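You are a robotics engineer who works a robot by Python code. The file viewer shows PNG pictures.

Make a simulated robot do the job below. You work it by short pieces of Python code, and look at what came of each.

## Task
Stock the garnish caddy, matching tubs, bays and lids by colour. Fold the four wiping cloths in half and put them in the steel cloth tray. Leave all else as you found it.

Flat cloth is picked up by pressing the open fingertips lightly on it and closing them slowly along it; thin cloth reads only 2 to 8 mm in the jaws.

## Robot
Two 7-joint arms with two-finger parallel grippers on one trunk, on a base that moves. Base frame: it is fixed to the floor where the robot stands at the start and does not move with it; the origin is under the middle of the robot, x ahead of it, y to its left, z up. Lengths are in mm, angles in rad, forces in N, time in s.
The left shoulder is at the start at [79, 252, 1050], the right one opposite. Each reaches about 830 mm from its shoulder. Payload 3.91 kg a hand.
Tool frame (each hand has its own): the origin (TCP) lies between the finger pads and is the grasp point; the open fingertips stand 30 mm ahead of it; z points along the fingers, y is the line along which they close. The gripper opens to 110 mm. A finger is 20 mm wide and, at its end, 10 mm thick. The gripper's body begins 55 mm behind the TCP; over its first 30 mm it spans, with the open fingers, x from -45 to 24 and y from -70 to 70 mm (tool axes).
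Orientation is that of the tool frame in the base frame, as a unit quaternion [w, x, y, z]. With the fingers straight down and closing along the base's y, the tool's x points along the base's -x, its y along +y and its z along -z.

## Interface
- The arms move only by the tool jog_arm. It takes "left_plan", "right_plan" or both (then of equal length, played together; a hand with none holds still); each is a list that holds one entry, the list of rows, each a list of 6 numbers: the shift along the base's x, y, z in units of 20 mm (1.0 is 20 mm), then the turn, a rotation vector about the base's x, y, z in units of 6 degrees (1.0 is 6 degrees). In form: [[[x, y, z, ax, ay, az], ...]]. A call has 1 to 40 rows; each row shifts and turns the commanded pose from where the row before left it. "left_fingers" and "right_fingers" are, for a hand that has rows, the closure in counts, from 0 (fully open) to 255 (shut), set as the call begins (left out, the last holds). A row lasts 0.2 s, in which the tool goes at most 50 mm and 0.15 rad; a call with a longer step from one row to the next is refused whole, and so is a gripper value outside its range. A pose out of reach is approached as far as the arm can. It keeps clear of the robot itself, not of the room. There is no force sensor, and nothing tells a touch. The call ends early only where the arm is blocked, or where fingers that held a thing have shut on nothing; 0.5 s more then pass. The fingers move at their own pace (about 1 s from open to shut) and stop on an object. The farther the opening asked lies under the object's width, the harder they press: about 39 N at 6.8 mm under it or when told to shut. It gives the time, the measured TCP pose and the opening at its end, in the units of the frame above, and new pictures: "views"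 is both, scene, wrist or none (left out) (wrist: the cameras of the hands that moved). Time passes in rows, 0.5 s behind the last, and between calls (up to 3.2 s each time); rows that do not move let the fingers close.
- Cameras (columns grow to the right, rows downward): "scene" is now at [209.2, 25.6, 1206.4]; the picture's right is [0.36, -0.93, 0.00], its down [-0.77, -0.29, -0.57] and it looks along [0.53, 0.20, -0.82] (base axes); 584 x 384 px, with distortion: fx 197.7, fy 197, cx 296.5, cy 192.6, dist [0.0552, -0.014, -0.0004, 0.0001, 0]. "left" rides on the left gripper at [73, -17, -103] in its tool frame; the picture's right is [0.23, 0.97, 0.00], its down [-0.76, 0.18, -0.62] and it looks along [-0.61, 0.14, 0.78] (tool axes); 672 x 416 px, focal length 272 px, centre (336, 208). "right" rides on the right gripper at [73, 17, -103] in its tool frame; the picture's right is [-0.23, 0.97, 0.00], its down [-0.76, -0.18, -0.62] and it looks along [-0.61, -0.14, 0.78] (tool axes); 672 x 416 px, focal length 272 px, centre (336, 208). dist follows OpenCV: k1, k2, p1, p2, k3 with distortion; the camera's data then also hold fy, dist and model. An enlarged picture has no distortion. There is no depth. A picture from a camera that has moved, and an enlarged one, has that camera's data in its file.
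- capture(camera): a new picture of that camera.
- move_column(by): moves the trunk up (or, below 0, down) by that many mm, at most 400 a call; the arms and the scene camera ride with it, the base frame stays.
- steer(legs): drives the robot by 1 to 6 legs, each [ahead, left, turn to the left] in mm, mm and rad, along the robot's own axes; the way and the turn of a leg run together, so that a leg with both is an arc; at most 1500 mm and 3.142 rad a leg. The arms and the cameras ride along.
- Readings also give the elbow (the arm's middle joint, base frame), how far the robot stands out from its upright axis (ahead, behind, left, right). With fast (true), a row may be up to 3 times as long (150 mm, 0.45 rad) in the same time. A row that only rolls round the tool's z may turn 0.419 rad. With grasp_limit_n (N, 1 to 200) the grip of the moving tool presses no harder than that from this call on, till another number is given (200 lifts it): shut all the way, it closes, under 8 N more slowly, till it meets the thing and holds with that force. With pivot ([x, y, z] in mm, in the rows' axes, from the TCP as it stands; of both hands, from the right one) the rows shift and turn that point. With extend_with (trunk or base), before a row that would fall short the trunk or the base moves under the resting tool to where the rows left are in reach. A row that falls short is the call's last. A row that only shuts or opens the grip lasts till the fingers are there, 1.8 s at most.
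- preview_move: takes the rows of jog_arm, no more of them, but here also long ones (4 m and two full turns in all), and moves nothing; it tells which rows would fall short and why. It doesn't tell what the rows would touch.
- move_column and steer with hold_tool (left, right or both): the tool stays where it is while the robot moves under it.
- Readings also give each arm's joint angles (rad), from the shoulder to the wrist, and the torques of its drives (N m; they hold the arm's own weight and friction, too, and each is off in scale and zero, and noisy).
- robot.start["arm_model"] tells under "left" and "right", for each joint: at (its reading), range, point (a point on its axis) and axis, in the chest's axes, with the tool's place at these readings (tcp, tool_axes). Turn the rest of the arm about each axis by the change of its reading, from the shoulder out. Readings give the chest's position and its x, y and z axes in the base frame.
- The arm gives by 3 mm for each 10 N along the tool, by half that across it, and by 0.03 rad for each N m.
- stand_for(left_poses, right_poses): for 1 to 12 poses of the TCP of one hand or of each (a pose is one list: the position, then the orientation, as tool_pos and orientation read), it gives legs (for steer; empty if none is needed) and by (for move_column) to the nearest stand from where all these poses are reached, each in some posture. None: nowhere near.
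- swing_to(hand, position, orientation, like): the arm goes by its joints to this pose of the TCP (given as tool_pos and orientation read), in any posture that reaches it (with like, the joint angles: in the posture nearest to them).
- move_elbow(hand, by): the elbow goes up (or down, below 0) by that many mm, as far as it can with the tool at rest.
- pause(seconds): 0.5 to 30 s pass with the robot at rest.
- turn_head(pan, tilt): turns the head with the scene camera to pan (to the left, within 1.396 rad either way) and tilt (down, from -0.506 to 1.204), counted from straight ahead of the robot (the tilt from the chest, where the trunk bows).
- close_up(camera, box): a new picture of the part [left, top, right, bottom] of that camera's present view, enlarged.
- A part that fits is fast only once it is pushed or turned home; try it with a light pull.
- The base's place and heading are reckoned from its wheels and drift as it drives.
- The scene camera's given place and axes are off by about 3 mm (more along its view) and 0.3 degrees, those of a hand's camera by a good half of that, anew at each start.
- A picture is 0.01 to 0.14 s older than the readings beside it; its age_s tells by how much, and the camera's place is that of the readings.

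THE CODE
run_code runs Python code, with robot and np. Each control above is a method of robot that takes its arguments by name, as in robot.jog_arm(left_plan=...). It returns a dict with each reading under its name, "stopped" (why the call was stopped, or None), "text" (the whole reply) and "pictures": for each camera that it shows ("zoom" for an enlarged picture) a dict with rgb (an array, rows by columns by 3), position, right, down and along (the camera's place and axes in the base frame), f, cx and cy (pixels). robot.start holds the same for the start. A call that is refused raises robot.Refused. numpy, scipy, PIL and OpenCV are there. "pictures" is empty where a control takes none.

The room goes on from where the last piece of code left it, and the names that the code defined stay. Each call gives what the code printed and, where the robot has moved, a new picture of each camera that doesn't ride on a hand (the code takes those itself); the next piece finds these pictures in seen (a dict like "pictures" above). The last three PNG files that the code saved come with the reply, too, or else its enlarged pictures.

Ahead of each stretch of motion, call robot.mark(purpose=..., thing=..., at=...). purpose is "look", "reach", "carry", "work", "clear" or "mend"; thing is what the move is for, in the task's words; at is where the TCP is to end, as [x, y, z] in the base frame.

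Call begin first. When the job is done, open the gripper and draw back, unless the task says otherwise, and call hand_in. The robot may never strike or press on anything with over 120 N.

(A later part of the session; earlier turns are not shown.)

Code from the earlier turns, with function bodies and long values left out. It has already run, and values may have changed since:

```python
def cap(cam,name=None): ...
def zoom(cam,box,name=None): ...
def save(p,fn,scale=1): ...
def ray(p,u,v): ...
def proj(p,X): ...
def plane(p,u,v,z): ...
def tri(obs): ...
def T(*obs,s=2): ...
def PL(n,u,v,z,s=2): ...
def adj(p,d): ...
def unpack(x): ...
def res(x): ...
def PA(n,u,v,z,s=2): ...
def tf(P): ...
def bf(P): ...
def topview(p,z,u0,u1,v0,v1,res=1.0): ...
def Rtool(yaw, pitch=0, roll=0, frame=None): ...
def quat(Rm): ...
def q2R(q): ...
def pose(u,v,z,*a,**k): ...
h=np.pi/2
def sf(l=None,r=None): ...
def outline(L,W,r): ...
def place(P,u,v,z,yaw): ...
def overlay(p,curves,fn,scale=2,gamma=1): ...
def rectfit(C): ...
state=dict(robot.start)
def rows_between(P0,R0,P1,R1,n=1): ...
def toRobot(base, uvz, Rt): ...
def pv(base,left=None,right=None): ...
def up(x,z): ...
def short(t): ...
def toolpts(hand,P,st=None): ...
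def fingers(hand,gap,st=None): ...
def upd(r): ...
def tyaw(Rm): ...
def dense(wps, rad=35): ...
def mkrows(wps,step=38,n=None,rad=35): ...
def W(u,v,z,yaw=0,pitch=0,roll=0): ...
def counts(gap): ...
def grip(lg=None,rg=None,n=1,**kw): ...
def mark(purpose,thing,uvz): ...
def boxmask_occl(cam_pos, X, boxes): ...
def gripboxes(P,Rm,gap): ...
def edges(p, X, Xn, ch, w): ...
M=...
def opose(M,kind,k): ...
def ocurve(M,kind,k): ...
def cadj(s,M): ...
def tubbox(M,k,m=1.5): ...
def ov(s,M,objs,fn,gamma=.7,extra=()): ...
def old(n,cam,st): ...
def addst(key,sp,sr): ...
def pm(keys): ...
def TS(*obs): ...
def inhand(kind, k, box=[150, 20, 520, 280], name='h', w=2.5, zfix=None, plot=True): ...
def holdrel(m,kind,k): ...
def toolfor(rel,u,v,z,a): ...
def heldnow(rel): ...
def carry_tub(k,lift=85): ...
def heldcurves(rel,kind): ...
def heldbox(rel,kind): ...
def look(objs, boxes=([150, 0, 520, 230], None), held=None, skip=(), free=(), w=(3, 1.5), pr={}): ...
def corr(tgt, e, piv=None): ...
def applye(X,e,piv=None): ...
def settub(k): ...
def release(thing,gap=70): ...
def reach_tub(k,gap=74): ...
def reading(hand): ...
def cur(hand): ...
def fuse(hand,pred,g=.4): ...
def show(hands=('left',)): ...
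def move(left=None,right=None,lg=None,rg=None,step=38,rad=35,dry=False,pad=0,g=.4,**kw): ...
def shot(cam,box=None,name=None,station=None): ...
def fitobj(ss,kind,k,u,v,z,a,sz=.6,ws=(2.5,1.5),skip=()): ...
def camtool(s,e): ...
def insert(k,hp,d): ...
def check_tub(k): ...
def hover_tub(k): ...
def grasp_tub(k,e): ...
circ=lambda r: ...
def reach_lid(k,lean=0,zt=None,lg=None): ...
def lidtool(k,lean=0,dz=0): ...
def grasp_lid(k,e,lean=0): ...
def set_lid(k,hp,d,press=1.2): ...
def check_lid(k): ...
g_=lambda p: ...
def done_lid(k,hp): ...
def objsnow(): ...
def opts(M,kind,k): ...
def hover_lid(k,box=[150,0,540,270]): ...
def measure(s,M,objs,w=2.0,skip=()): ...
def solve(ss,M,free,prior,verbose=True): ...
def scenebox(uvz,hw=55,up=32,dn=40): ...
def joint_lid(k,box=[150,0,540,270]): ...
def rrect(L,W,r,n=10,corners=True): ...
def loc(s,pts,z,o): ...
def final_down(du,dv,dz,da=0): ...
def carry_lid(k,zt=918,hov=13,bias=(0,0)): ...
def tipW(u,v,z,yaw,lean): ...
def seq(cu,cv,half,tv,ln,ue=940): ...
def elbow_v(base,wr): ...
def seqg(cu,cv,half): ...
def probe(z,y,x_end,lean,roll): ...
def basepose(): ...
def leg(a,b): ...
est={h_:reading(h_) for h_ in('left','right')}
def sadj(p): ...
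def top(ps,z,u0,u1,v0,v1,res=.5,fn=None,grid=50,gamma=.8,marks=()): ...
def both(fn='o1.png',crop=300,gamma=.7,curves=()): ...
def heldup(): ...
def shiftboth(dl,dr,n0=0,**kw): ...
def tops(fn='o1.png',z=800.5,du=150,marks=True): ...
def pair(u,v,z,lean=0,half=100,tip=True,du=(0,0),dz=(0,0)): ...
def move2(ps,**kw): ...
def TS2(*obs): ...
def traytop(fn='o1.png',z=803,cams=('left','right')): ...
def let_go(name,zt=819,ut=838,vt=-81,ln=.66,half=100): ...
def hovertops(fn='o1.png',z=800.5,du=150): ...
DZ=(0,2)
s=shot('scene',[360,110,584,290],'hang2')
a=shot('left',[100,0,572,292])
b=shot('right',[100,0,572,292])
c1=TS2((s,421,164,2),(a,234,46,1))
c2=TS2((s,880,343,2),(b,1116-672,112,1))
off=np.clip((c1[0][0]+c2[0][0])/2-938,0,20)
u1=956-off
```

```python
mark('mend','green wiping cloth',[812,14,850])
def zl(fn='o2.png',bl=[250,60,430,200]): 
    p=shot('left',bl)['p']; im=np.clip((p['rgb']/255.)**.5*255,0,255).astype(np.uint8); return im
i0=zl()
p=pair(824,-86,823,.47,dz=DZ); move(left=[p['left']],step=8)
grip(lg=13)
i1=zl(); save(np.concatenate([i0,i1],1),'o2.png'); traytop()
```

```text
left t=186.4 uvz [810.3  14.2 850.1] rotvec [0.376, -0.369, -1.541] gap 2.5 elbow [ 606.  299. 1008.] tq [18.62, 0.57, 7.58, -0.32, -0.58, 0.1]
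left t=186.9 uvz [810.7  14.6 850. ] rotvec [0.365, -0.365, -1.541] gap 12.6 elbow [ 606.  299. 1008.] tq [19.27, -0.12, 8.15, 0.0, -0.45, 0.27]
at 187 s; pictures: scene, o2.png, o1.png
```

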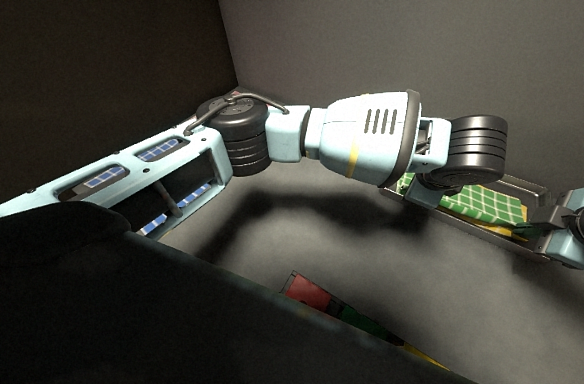

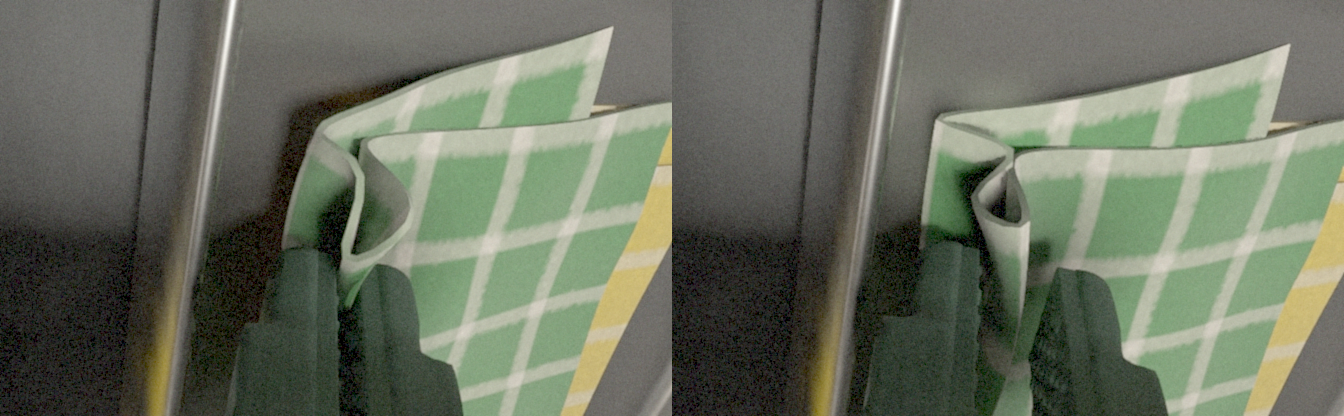

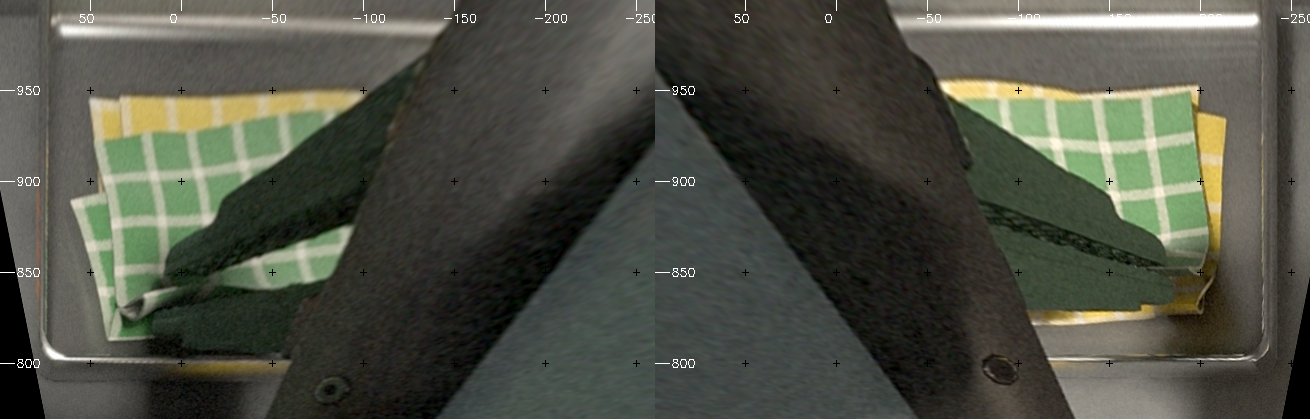

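```python
p=pair(825,-86,825,.47,dz=DZ); move(left=[p['left']],step=8,lg=0,grasp_limit_n=25,pad=1)
assert state['left_finger_gap']>1
r=move2([pair(850,-86,875,.55,dz=DZ),pair(905,-86,930,.66,dz=DZ),pair(935,-86,940,.7,dz=DZ)],step=18,rad=20)
both('o3.png'); s=shot('scene',[360,110,584,290],'hang2'); save(g_(s['p']),'o1.png',2)
```

```text
left t=188.2 uvz [811.6  14.7 852. ] rotvec [0.365, -0.367, -1.542] gap 2.9 elbow [ 606.  299. 1009.] tq [18.93, 0.08, 8.02, -0.04, -0.57, 0.3]
left t=190.9 uvz [915.3  13.7 962.5] rotvec [0.546, -0.546, -1.502] gap 2.5 elbow [ 608.  256. 1067.] tq [21.38, 2.3, 6.92, -0.24, -0.7, 0.4]
right t=190.9 uvz [ 915.3 -186.1  964.9] rotvec [-0.549, -0.552, 1.498] gap 2.5 elbow [ 613. -434. 1073.] tq [15.26, -1.7, 8.68, -0.69, -0.69, 0.41]
at 192 s; pictures: scene, o3.png, o1.png
```

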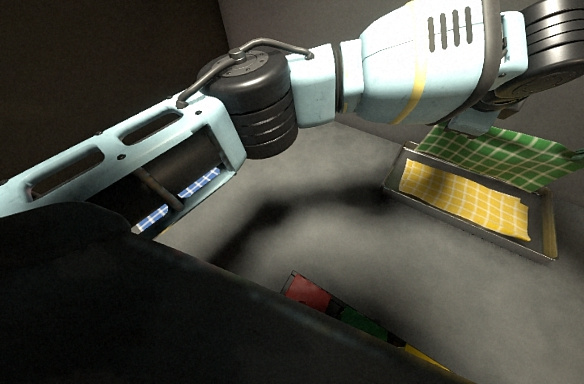

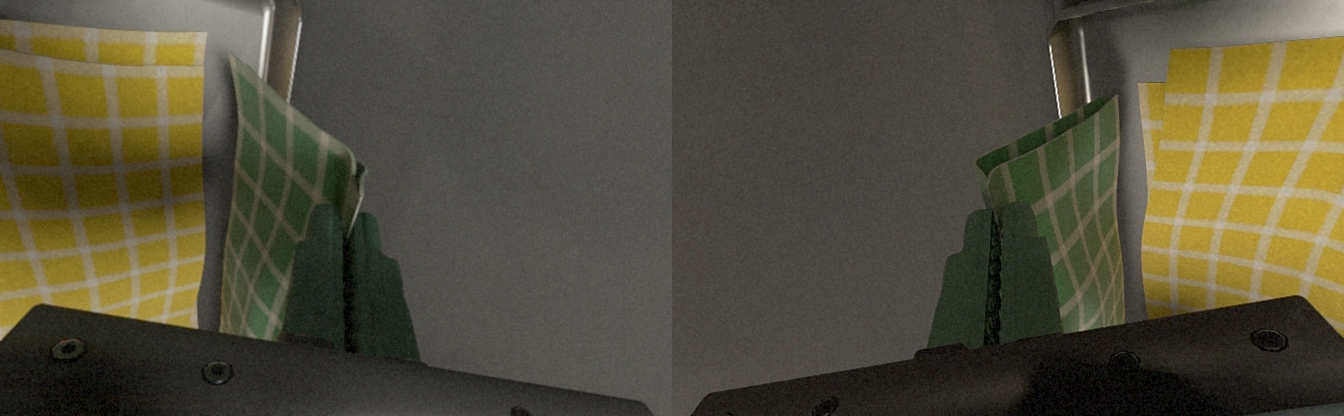

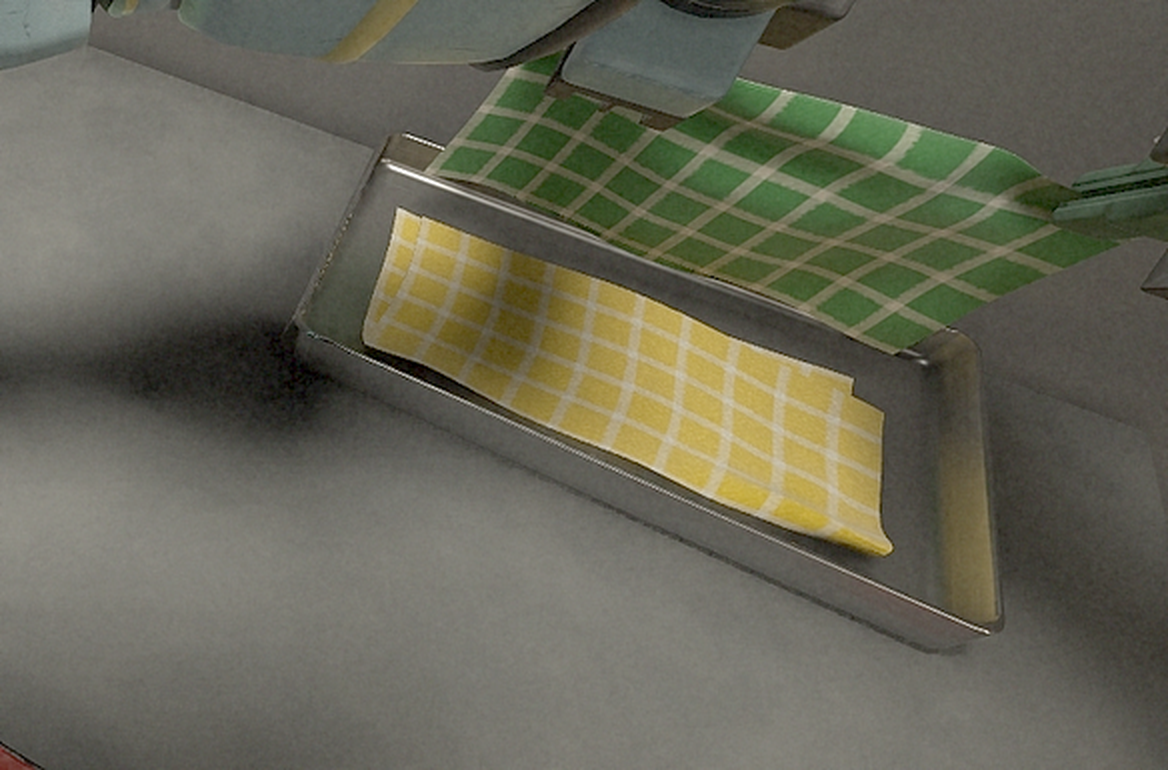

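```python
mark('carry','green wiping cloth',[823,14,850])
r=move2([pair(950,-85,914,.7,dz=DZ),pair(926,-85,902,.7,dz=DZ),pair(882,-85,864,.7,dz=DZ),pair(840,-85,825,.66,dz=DZ)],step=15,rad=12)
traytop(); both('o3.png')
```

```text
left t=194.8 uvz [821.8  14.8 848.4] rotvec [0.518, -0.51, -1.505] gap 2.5 elbow [ 607.  305. 1009.] tq [18.9, -0.03, 7.87, -0.33, -0.72, 0.26]
right t=194.8 uvz [ 821.2 -184.8  850.7] rotvec [-0.512, -0.514, 1.508] gap 2.5 elbow [ 580. -465. 1035.] tq [11.78, 0.29, 7.62, 0.24, -0.54, 0.32]
at 195 s; pictures: scene, o1.png, o3.png
```

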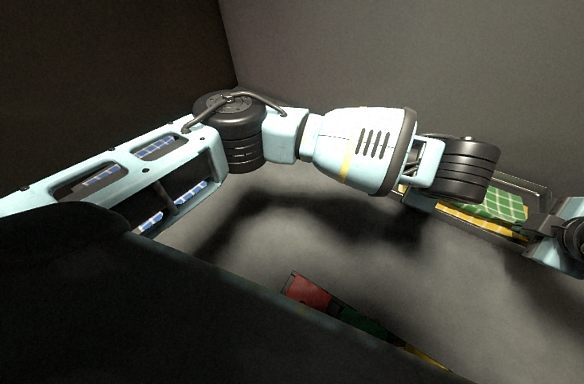

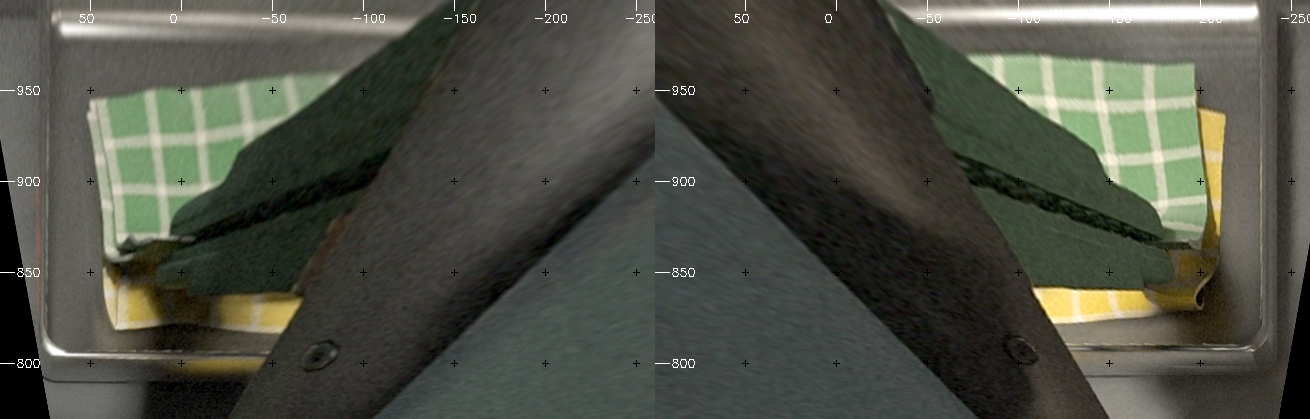

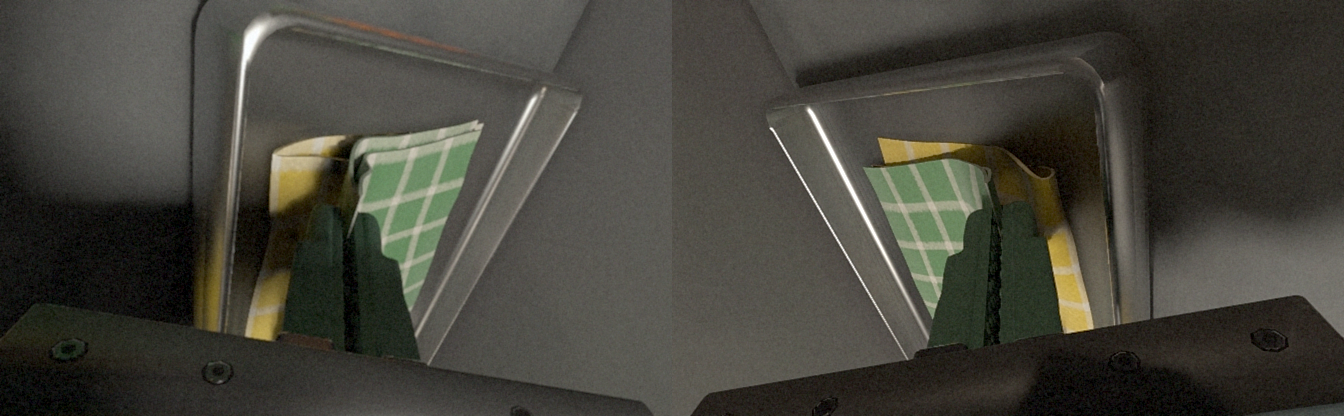

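```python
let_go('green wiping cloth',zt=825,ut=840,vt=-85)
traytop('o2.png',z=807)
mark('reach','pink wiping cloth',[832,478,829])
r=move(left=[W(800,400,915,-h,.08),W(832,478,862,-h)],lg=80)
s=shot('left'); top([cadj(s,M)],799,680,990,380,620,.4,'o1.png',grid=25,marks=[(832,478)])
st=shot('scene',[380,140,560,270]); save(g_(st['p']),'o3.png',2)
```

```text
left t=195.4 uvz [821.8  14.7 848.3] rotvec [0.518, -0.51, -1.505] gap 21.6 elbow [ 607.  305. 1009.] tq [18.91, 0.0, 8.22, 0.12, -0.67, 0.29]
right t=195.4 uvz [ 821.7 -185.1  850.7] rotvec [-0.512, -0.514, 1.506] gap 22.3 elbow [ 580. -465. 1035.] tq [12.21, 0.95, 7.44, 0.79, -0.54, 0.25]
left t=197.1 uvz [784.5  24.4 935.8] rotvec [0.424, -0.424, -1.531] gap 21.6 elbow [ 608.  320. 1051.] tq [18.77, 1.64, 8.36, -0.57, -0.55, 0.36]
right t=197.1 uvz [ 784.1 -174.9  937.6] rotvec [-0.421, -0.425, 1.527] gap 22.3 elbow [ 581. -463. 1070.] tq [11.47, -1.13, 7.41, -1.0, -0.5, 0.35]
left t=200.5 uvz [831.8 478.1 862.3] rotvec [-0.003, -0.004, -1.573] gap 79.6 elbow [ 526.  511. 1026.] tq [21.83, 1.83, 6.63, 0.23, -0.16, 0.29]
at 201 s; pictures: scene, o2.png, o1.png, o3.png
```

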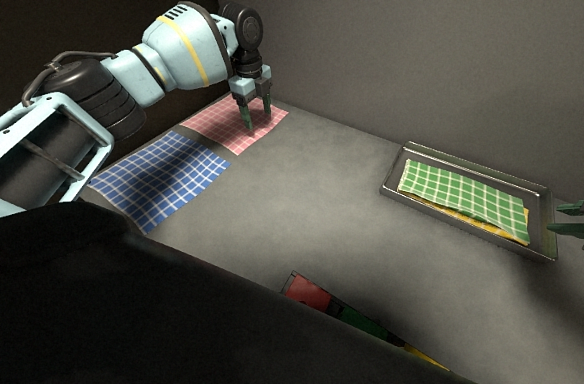

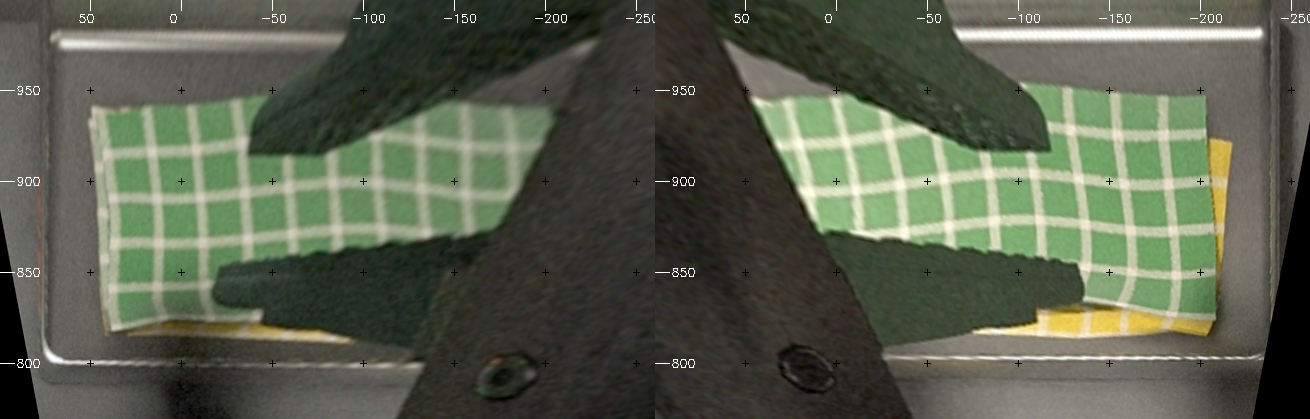

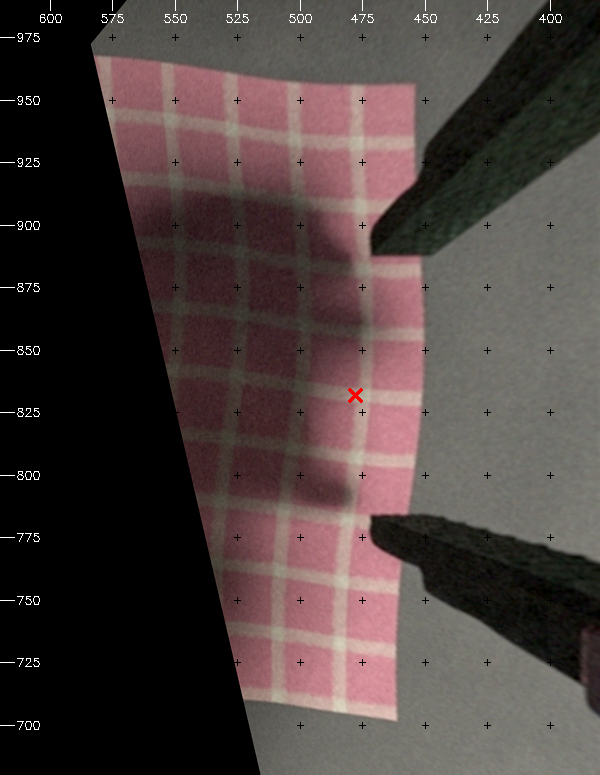

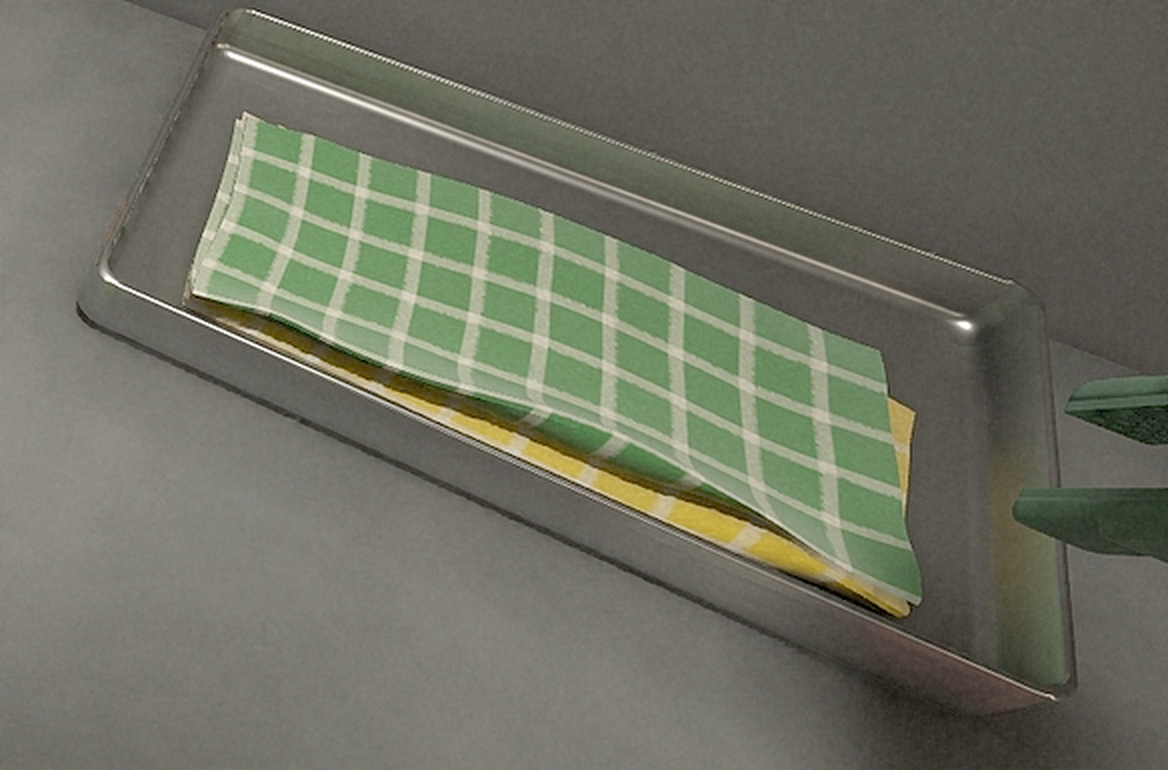

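```python
mark('carry','pink wiping cloth',[831,203,829])
move(left=[W(831,480,835,-h),W(831,480,826.3,-h)],step=12,rad=2,g=0); heldup()
move(left=[W(831,430,826.3,-h)],step=16,g=0); heldup()
s=shot('scene',[130,70,380,220]); top([cadj(s,M)],799.5,660,1010,130,760,.6,'o1.png'); both('o3.png')
```

```text
left t=201.8 uvz [831.5 479.9 829. ] rotvec [-0.0, -0.002, -1.57] gap 79.6 elbow [ 524.  511. 1013.] tq [19.38, 2.13, 5.45, -0.57, -0.04, -0.02]
{'left': array([ 0.5, -0.1,  2.7]), 'right': array([-0.2, -0.2,  0.2])}
left t=203.3 uvz [831.2 431.6 828.7] rotvec [0.003, 0.002, -1.573] gap 79.6 elbow [ 531.  502. 1008.] tq [18.86, 1.03, 6.56, 0.94, 0.5, 0.48]
{'left': array([0.2, 1.6, 2.4]), 'right': array([-0.1,  0.3,  0.2])}
at 203 s; pictures: scene, o1.png, o3.png
```

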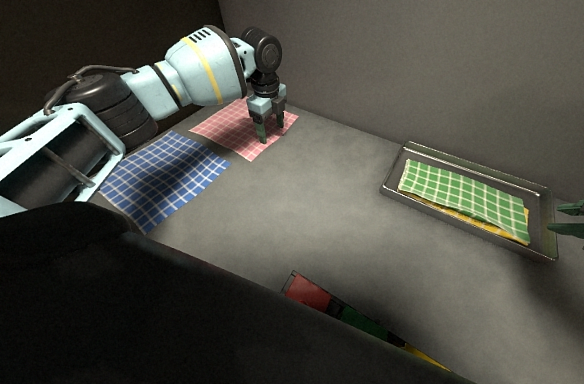

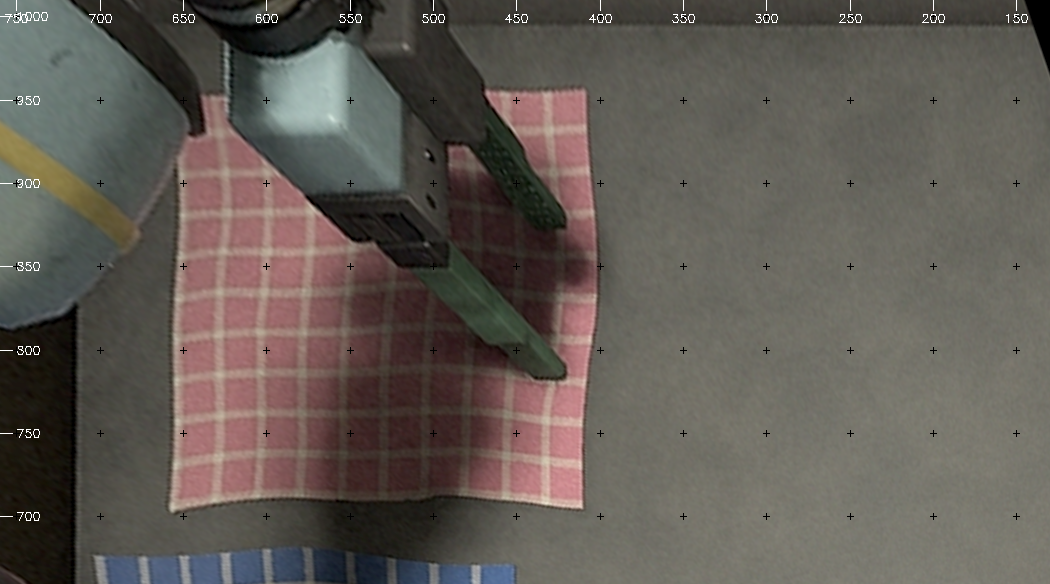

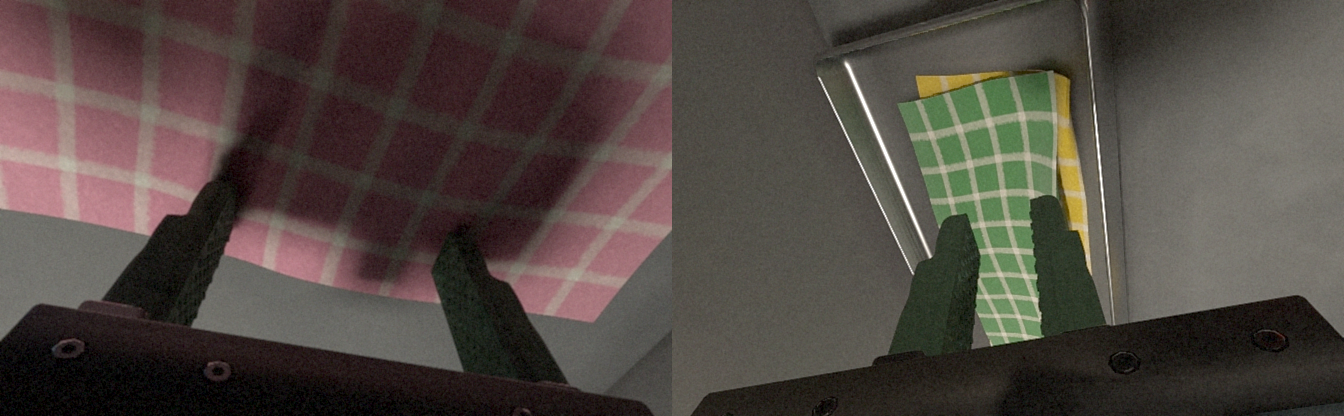

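```python
move(left=[W(826,200,826.3,-h)],step=22,g=0); heldup()
mark('reach','pink wiping cloth',[830,399,829])
r=move(left=[W(826,202,862,-h),W(830,330,880,-h),W(831,399,878,-h)],right=[W(795,-60,925,h,.35),W(812,130,910,h,.08),W(826,199,881,h)],lg=60,rg=60,rad=25)
tops()
```

```text
left t=206.0 uvz [826.7 201.3 828.4] rotvec [0.002, -0.0, -1.573] gap 79.6 elbow [ 589.  397. 1002.] tq [18.96, -0.88, 7.1, 0.64, 0.32, 0.8]
{'left': array([0.7, 1.3, 2.1]), 'right': array([-0.1,  0.6,  0.4])}
left t=208.9 uvz [831.6 399.1 878.7] rotvec [0.001, 0.004, -1.565] gap 61.6 elbow [ 541.  493. 1030.] tq [21.71, 1.63, 7.02, -0.01, -0.12, 0.15]
right t=208.9 uvz [826.1 198.9 881.2] rotvec [-0.0, -0.002, 1.573] gap 59.4 elbow [ 680.  -73. 1055.] tq [20.76, 0.01, 5.84, 0.48, -0.1, 0.21]
at 209 s; pictures: scene, o1.png
```

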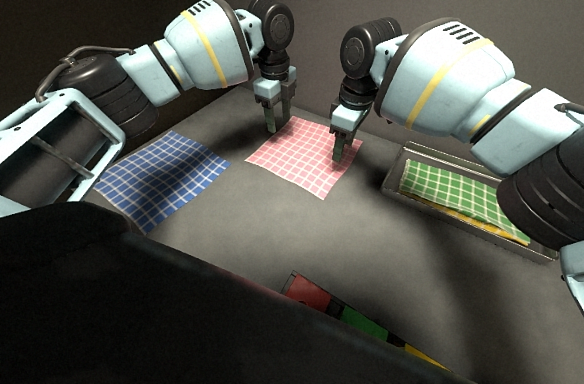

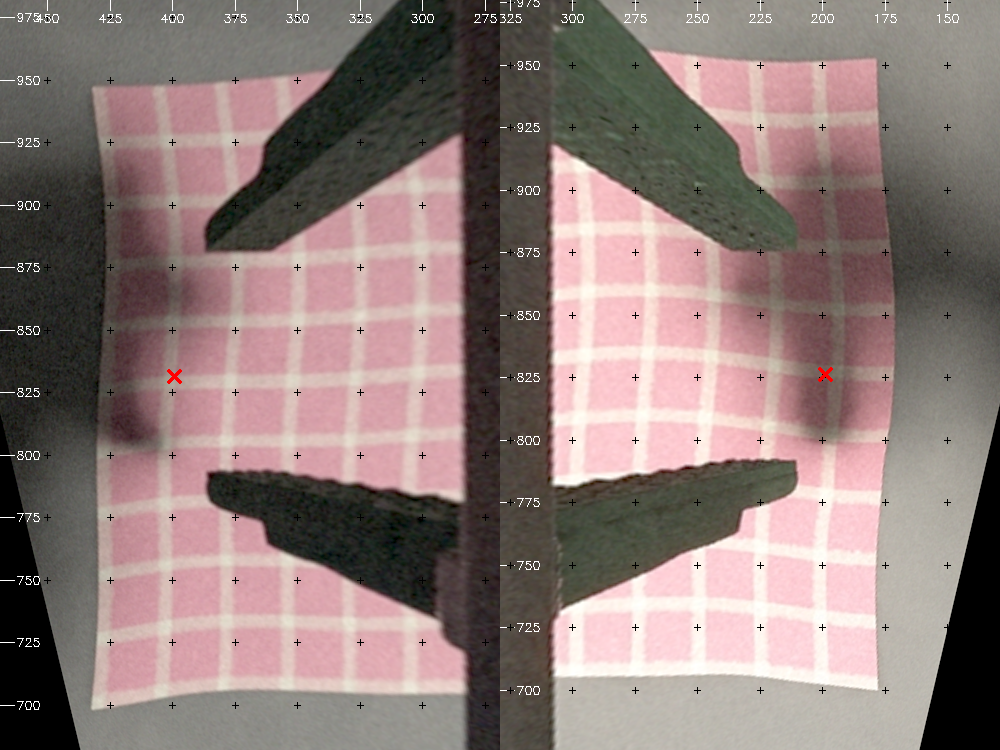

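```python
move(left=[W(826,400,835,-h),W(826,400,826.0,-h)],right=[W(826.5,199,839,h),W(826.5,199,831.7,h)],step=12,rad=2,g=0); heldup()
mark('work','pink wiping cloth',[826,400,829])
r=shiftboth([0,0,0],[0,0,0],n0=0,left_fingers=counts(15),right_fingers=counts(15),grasp_limit_n=7); both('o3.png'); tops()
```

```text
left t=210.6 uvz [826.2 400.6 828.6] rotvec [0.002, -0.003, -1.565] gap 59.0 elbow [ 534.  498. 1004.] tq [18.71, 0.51, 5.52, 0.07, 0.08, 0.53]
right t=210.6 uvz [826.8 199.4 833.5] rotvec [-0.003, -0.006, 1.573] gap 59.4 elbow [ 679.  -72. 1027.] tq [18.15, -1.6, 4.97, 0.42, 0.11, -0.14]
{'left': array([0.2, 0.6, 2.6]), 'right': array([0.3, 0.4, 1.8])}
STOPPED: stopped in row 1 (left hand): the held thing left the tool; the commanded pose is now the measured one
left t=215.2 uvz [825.7 399.9 828.8] rotvec [0.002, -0.003, -1.568] gap 13.7 elbow [ 534.  498. 1003.] tq [20.56, 2.75, 7.16, -0.1, -0.34, 0.51]
right t=215.2 uvz [826.2 199.3 833.5] rotvec [-0.004, 0.001, 1.573] gap 14.8 elbow [ 680.  -71. 1031.] tq [19.45, -0.84, 4.94, -0.39, -0.31, 0.33]
{'left': array([-0.3, -0.1,  2.8]), 'right': array([-0.3,  0.3,  1.8])}
at 215 s; pictures: scene, o3.png, o1.png
```

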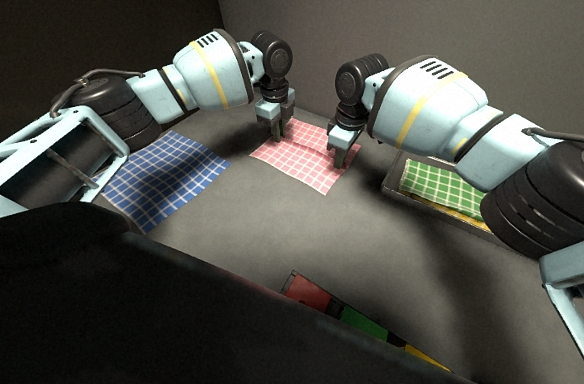

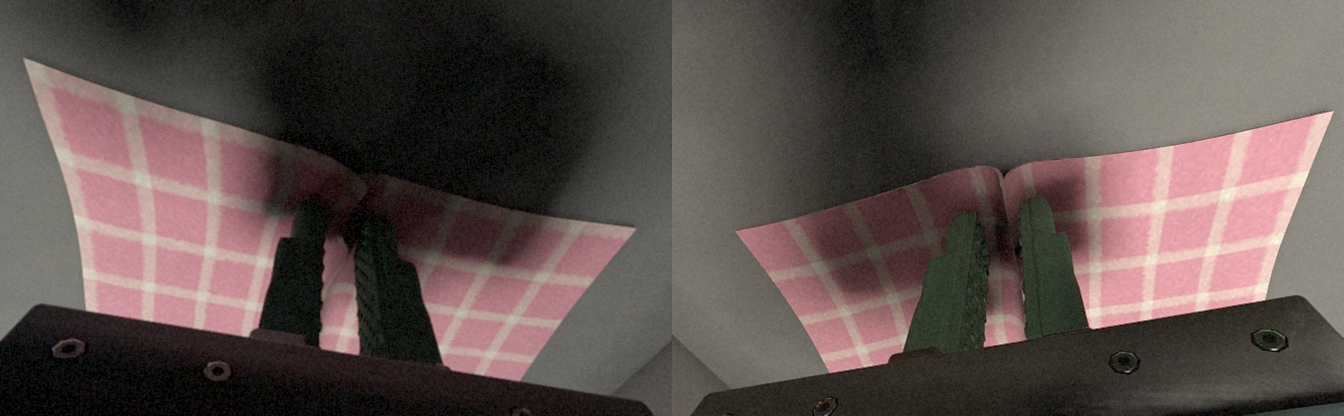

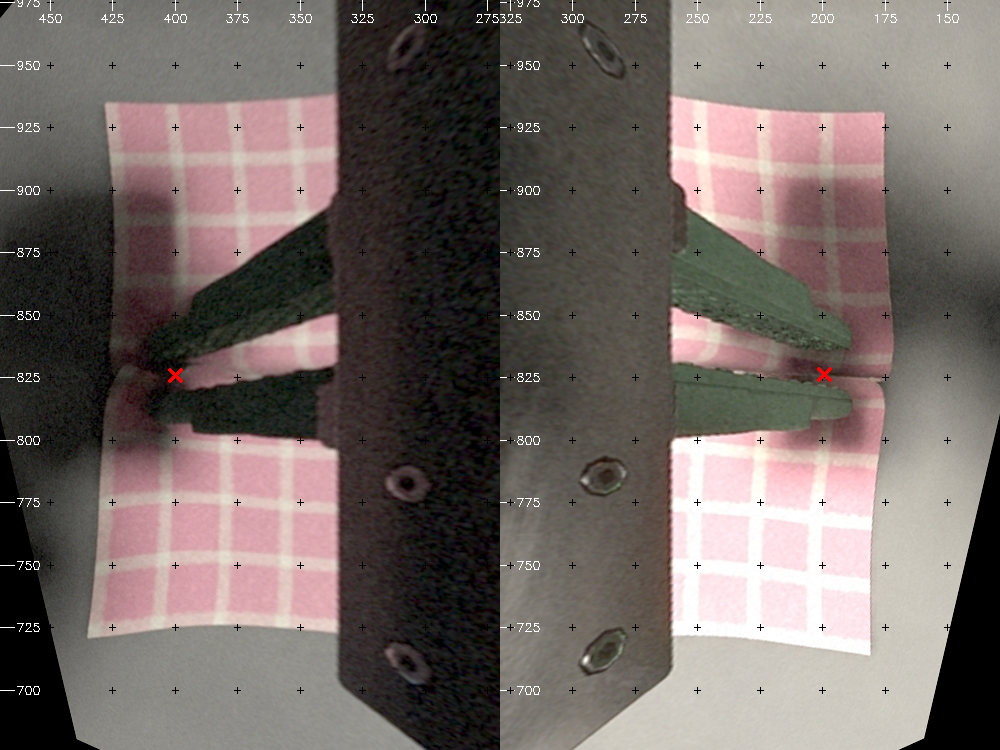

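```python
est['left']=reading('left')
r=shiftboth([0,0,.5],[0,0,2.2],n0=1,left_fingers=255,right_fingers=255,grasp_limit_n=25); both('o3.png'); tops()
```

```text
left t=216.0 uvz [826.3 400.  829.2] rotvec [-0.0, -0.002, -1.565] gap 2.9 elbow [ 534.  498. 1003.] tq [20.33, 2.22, 7.12, -0.16, -0.22, 0.15]
right t=216.0 uvz [826.4 199.3 835.2] rotvec [-0.004, 0.001, 1.572] gap 2.5 elbow [ 680.  -71. 1032.] tq [20.23, -0.38, 5.59, 0.65, -0.1, 0.12]
{'left': array([ 0.6,  0.1, -0.1]), 'right': array([-0.1,  0.3,  1.3])}
at 216 s; pictures: scene, o3.png, o1.png
```

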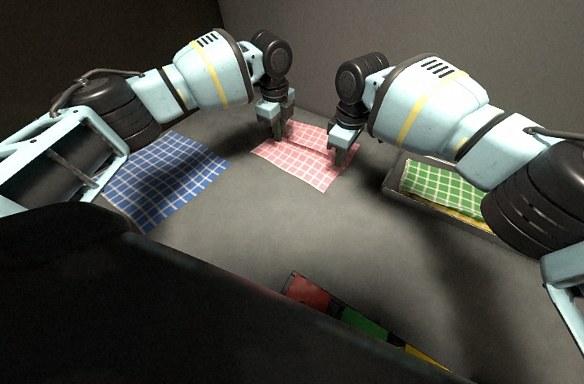

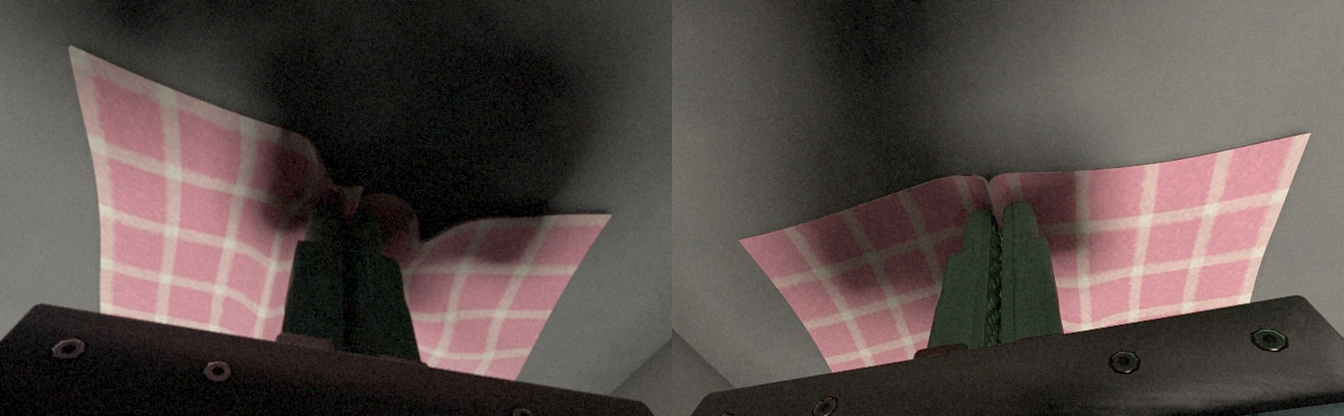

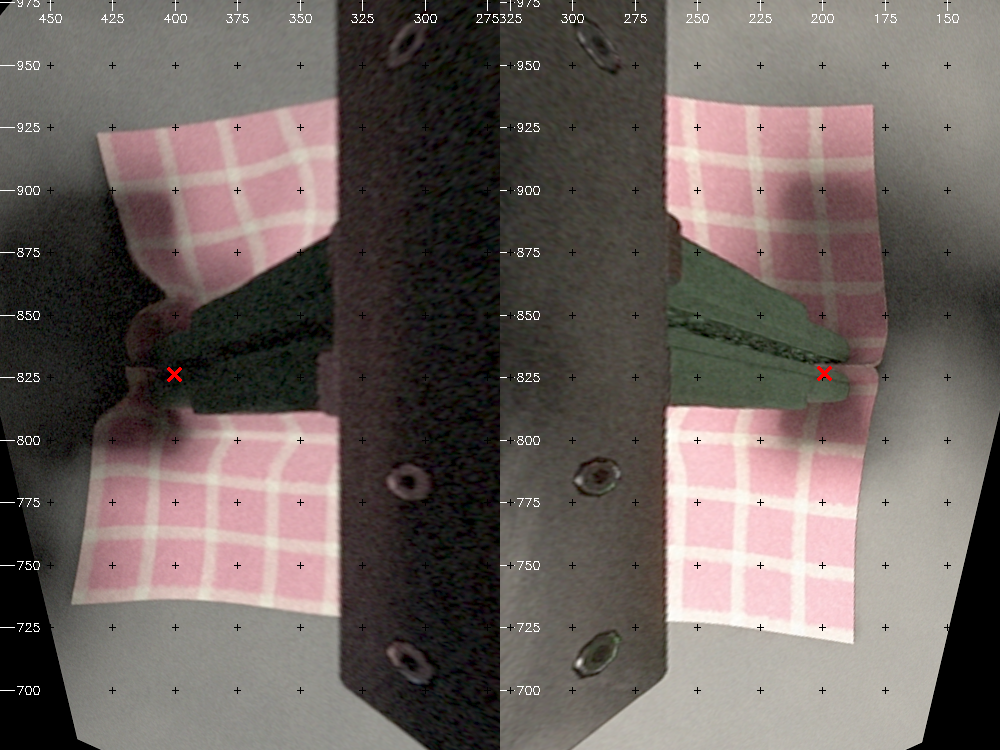

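```python
est['right']=reading('right'); DZ=(0,5)
r=move2([pair(818,299.5,862,dz=DZ),pair(795,270,940,.1,dz=DZ)],step=22,rad=30); both('o3.png'); s=shot('scene',[230,60,400,200],'hang'); save(g_(s['p']),'o1.png',2)
```

```text
left t=218.3 uvz [791.8 370.3 969.1] rotvec [0.076, -0.079, -1.571] gap 3.2 elbow [ 520.  518. 1059.] tq [20.29, 0.84, 7.81, -0.66, -0.09, 0.16]
right t=218.3 uvz [792.3 169.5 975. ] rotvec [-0.072, -0.077, 1.568] gap 2.5 elbow [ 693. -123. 1104.] tq [19.49, 0.25, 7.2, -0.7, -0.08, 0.03]
at 220 s; pictures: scene, o3.png, o1.png
```

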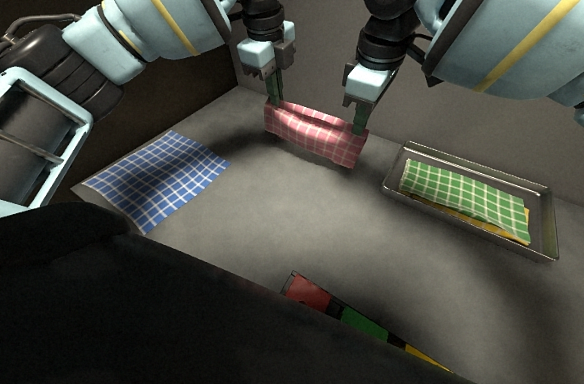

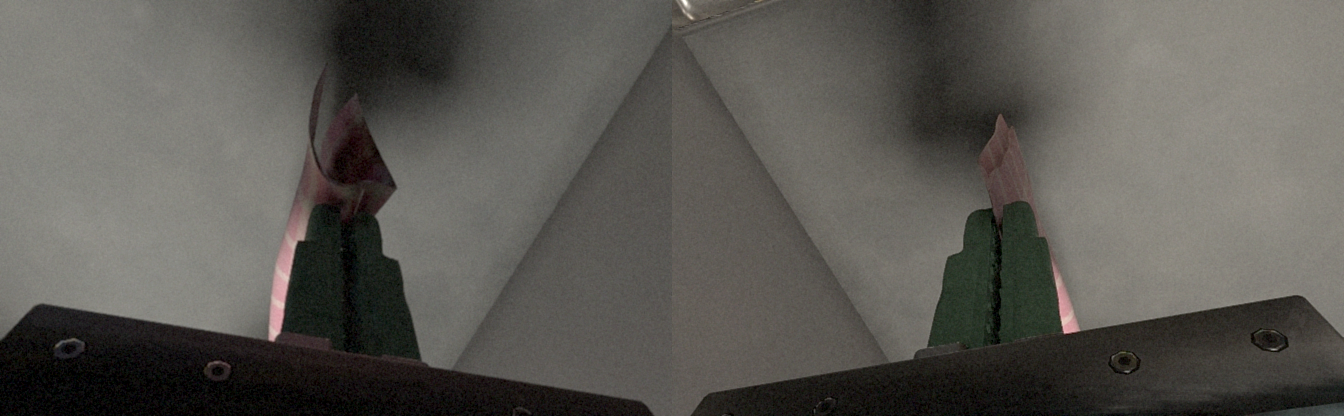

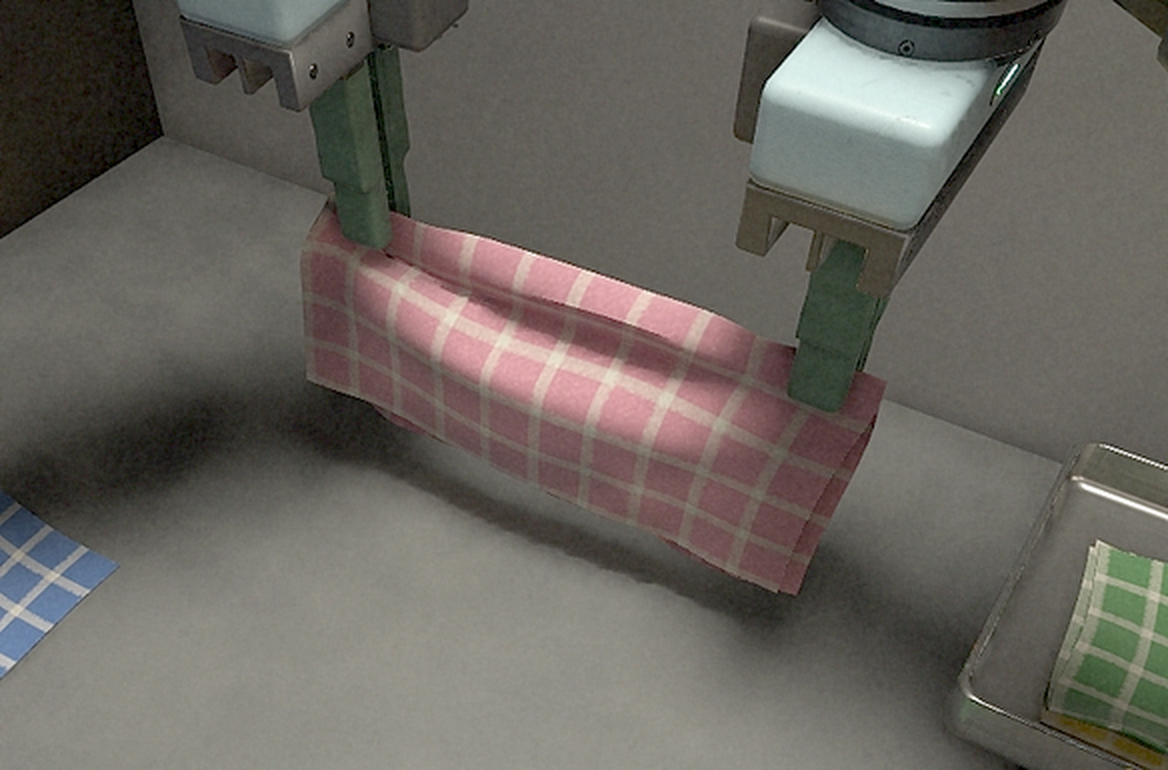

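```python
a=shot('left',[100,0,572,292]); print(TS2((s,307,380,2),(a,327,63,1)))
mark('carry','pink wiping cloth',[823,14,856]); DZ=(0,2)
r=move2([pair(820,130,958,.33,dz=DZ),pair(885,-50,960,.6,dz=DZ),pair(940,-86,941,.7,dz=DZ)],step=28,rad=60)
both('o3.png'); s=shot('scene',[360,110,584,290],'hang2'); save(g_(s['p']),'o1.png',2)
```

```text
(array([786.2, 413.6, 851.2]), [0.9, 0.9])
left t=223.5 uvz [920.9  13.4 964.1] rotvec [0.541, -0.545, -1.502] gap 2.5 elbow [ 607.  251. 1065.] tq [21.35, 2.03, 6.34, -0.2, -0.7, 0.49]
right t=223.5 uvz [ 920.9 -186.8  965.9] rotvec [-0.549, -0.548, 1.504] gap 2.5 elbow [ 615. -432. 1071.] tq [14.74, -1.31, 8.51, -0.5, -0.52, 0.47]
at 224 s; pictures: scene, o3.png, o1.png
```

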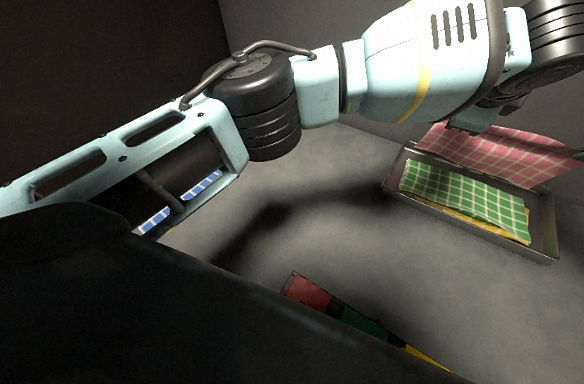

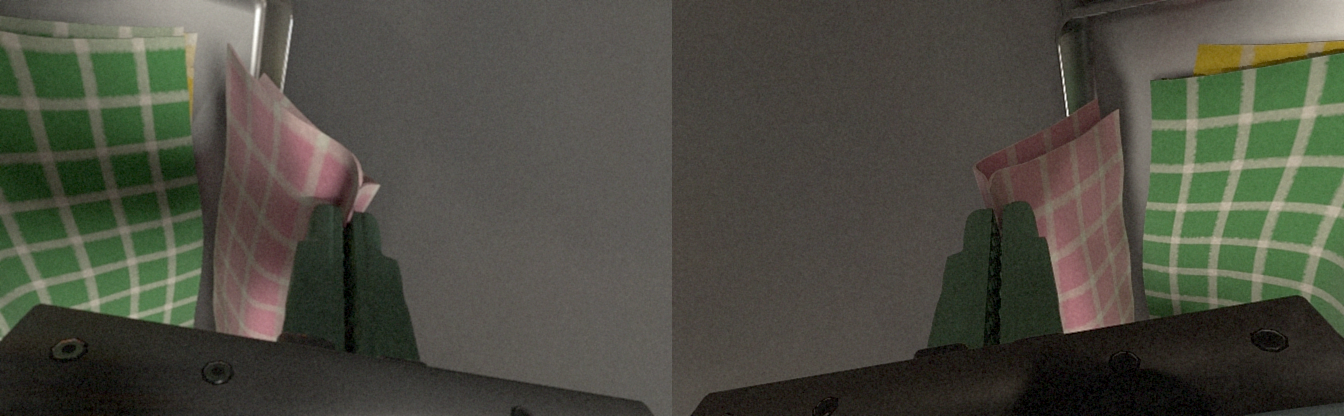

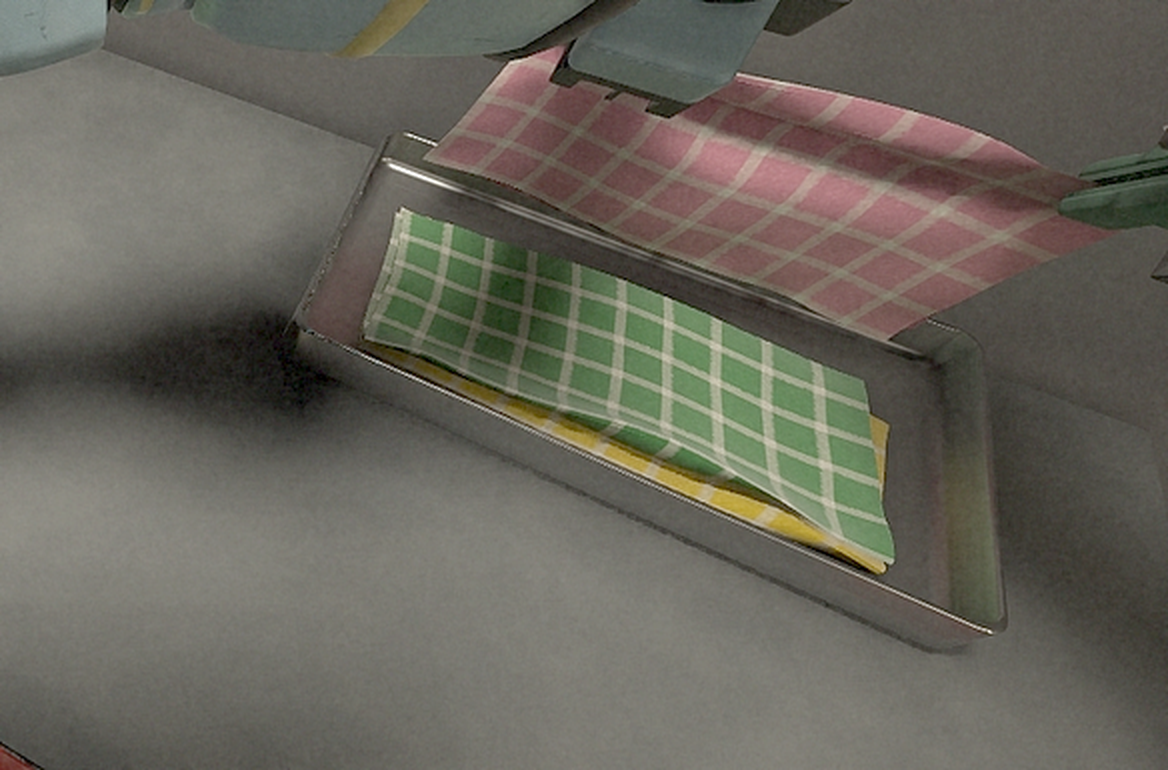

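```python
print(DZ)
print(reading('left'), reading('right'))
both('o3.png')
```

```text
(0, 2)
(array([860.5, 328.4, 964.1]), array([[-0.34,  0.72,  0.6 ],
       [ 0.94,  0.26,  0.22],
       [-0.  ,  0.64, -0.77]])) (array([929.1, 140.3, 965.9]), array([[ 0.35, -0.72,  0.61],
       [-0.94, -0.27,  0.22],
       [ 0.  , -0.64, -0.76]]))
at 224 s; pictures: o3.png
```

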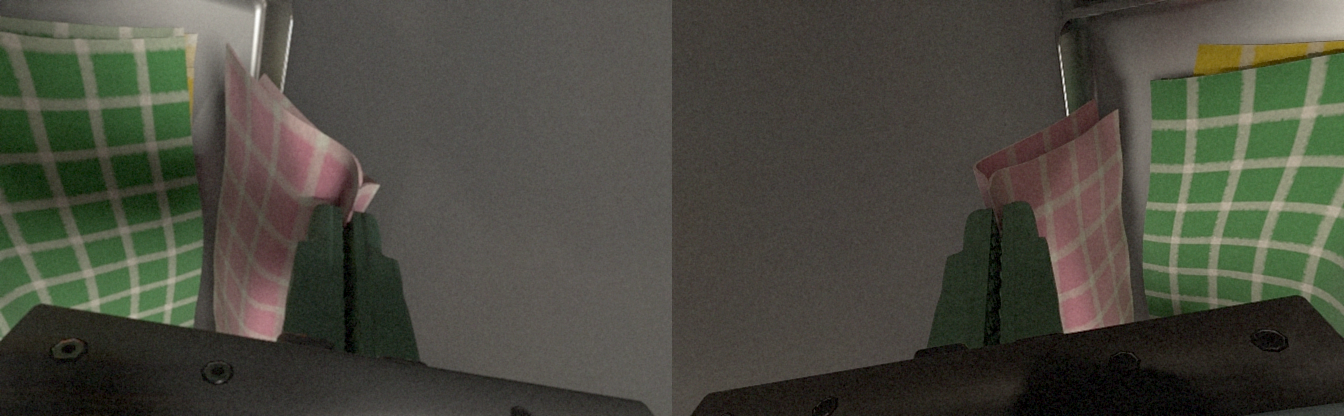

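```python
mark('carry','pink wiping cloth',[824,14,854])
move2([pair(950,-86,916,.7,dz=DZ),pair(926,-86,904,.7,dz=DZ),pair(884,-86,868,.7,dz=DZ),pair(843,-86,830,.66,dz=DZ)],step=15,rad=12)
heldup()
traytop('o1.png',z=812); both('o3.png')
s=shot('scene',[380,140,560,270]); save(g_(s['p']),'o2.png',1)
```

```text
left t=227.5 uvz [825.5  14.1 853.7] rotvec [0.521, -0.511, -1.51] gap 2.5 elbow [ 607.  304. 1007.] tq [18.89, -0.14, 8.25, -0.35, -0.63, 0.18]
right t=227.5 uvz [ 824.3 -185.8  856.1] rotvec [-0.519, -0.522, 1.512] gap 2.5 elbow [ 579. -466. 1036.] tq [11.99, 0.51, 7.67, 0.38, -0.55, 0.21]
{'left': array([0.5, 0.1, 0. ]), 'right': array([-0.2,  0.1,  0.2])}
at 227 s; pictures: scene, o1.png, o3.png, o2.png
```

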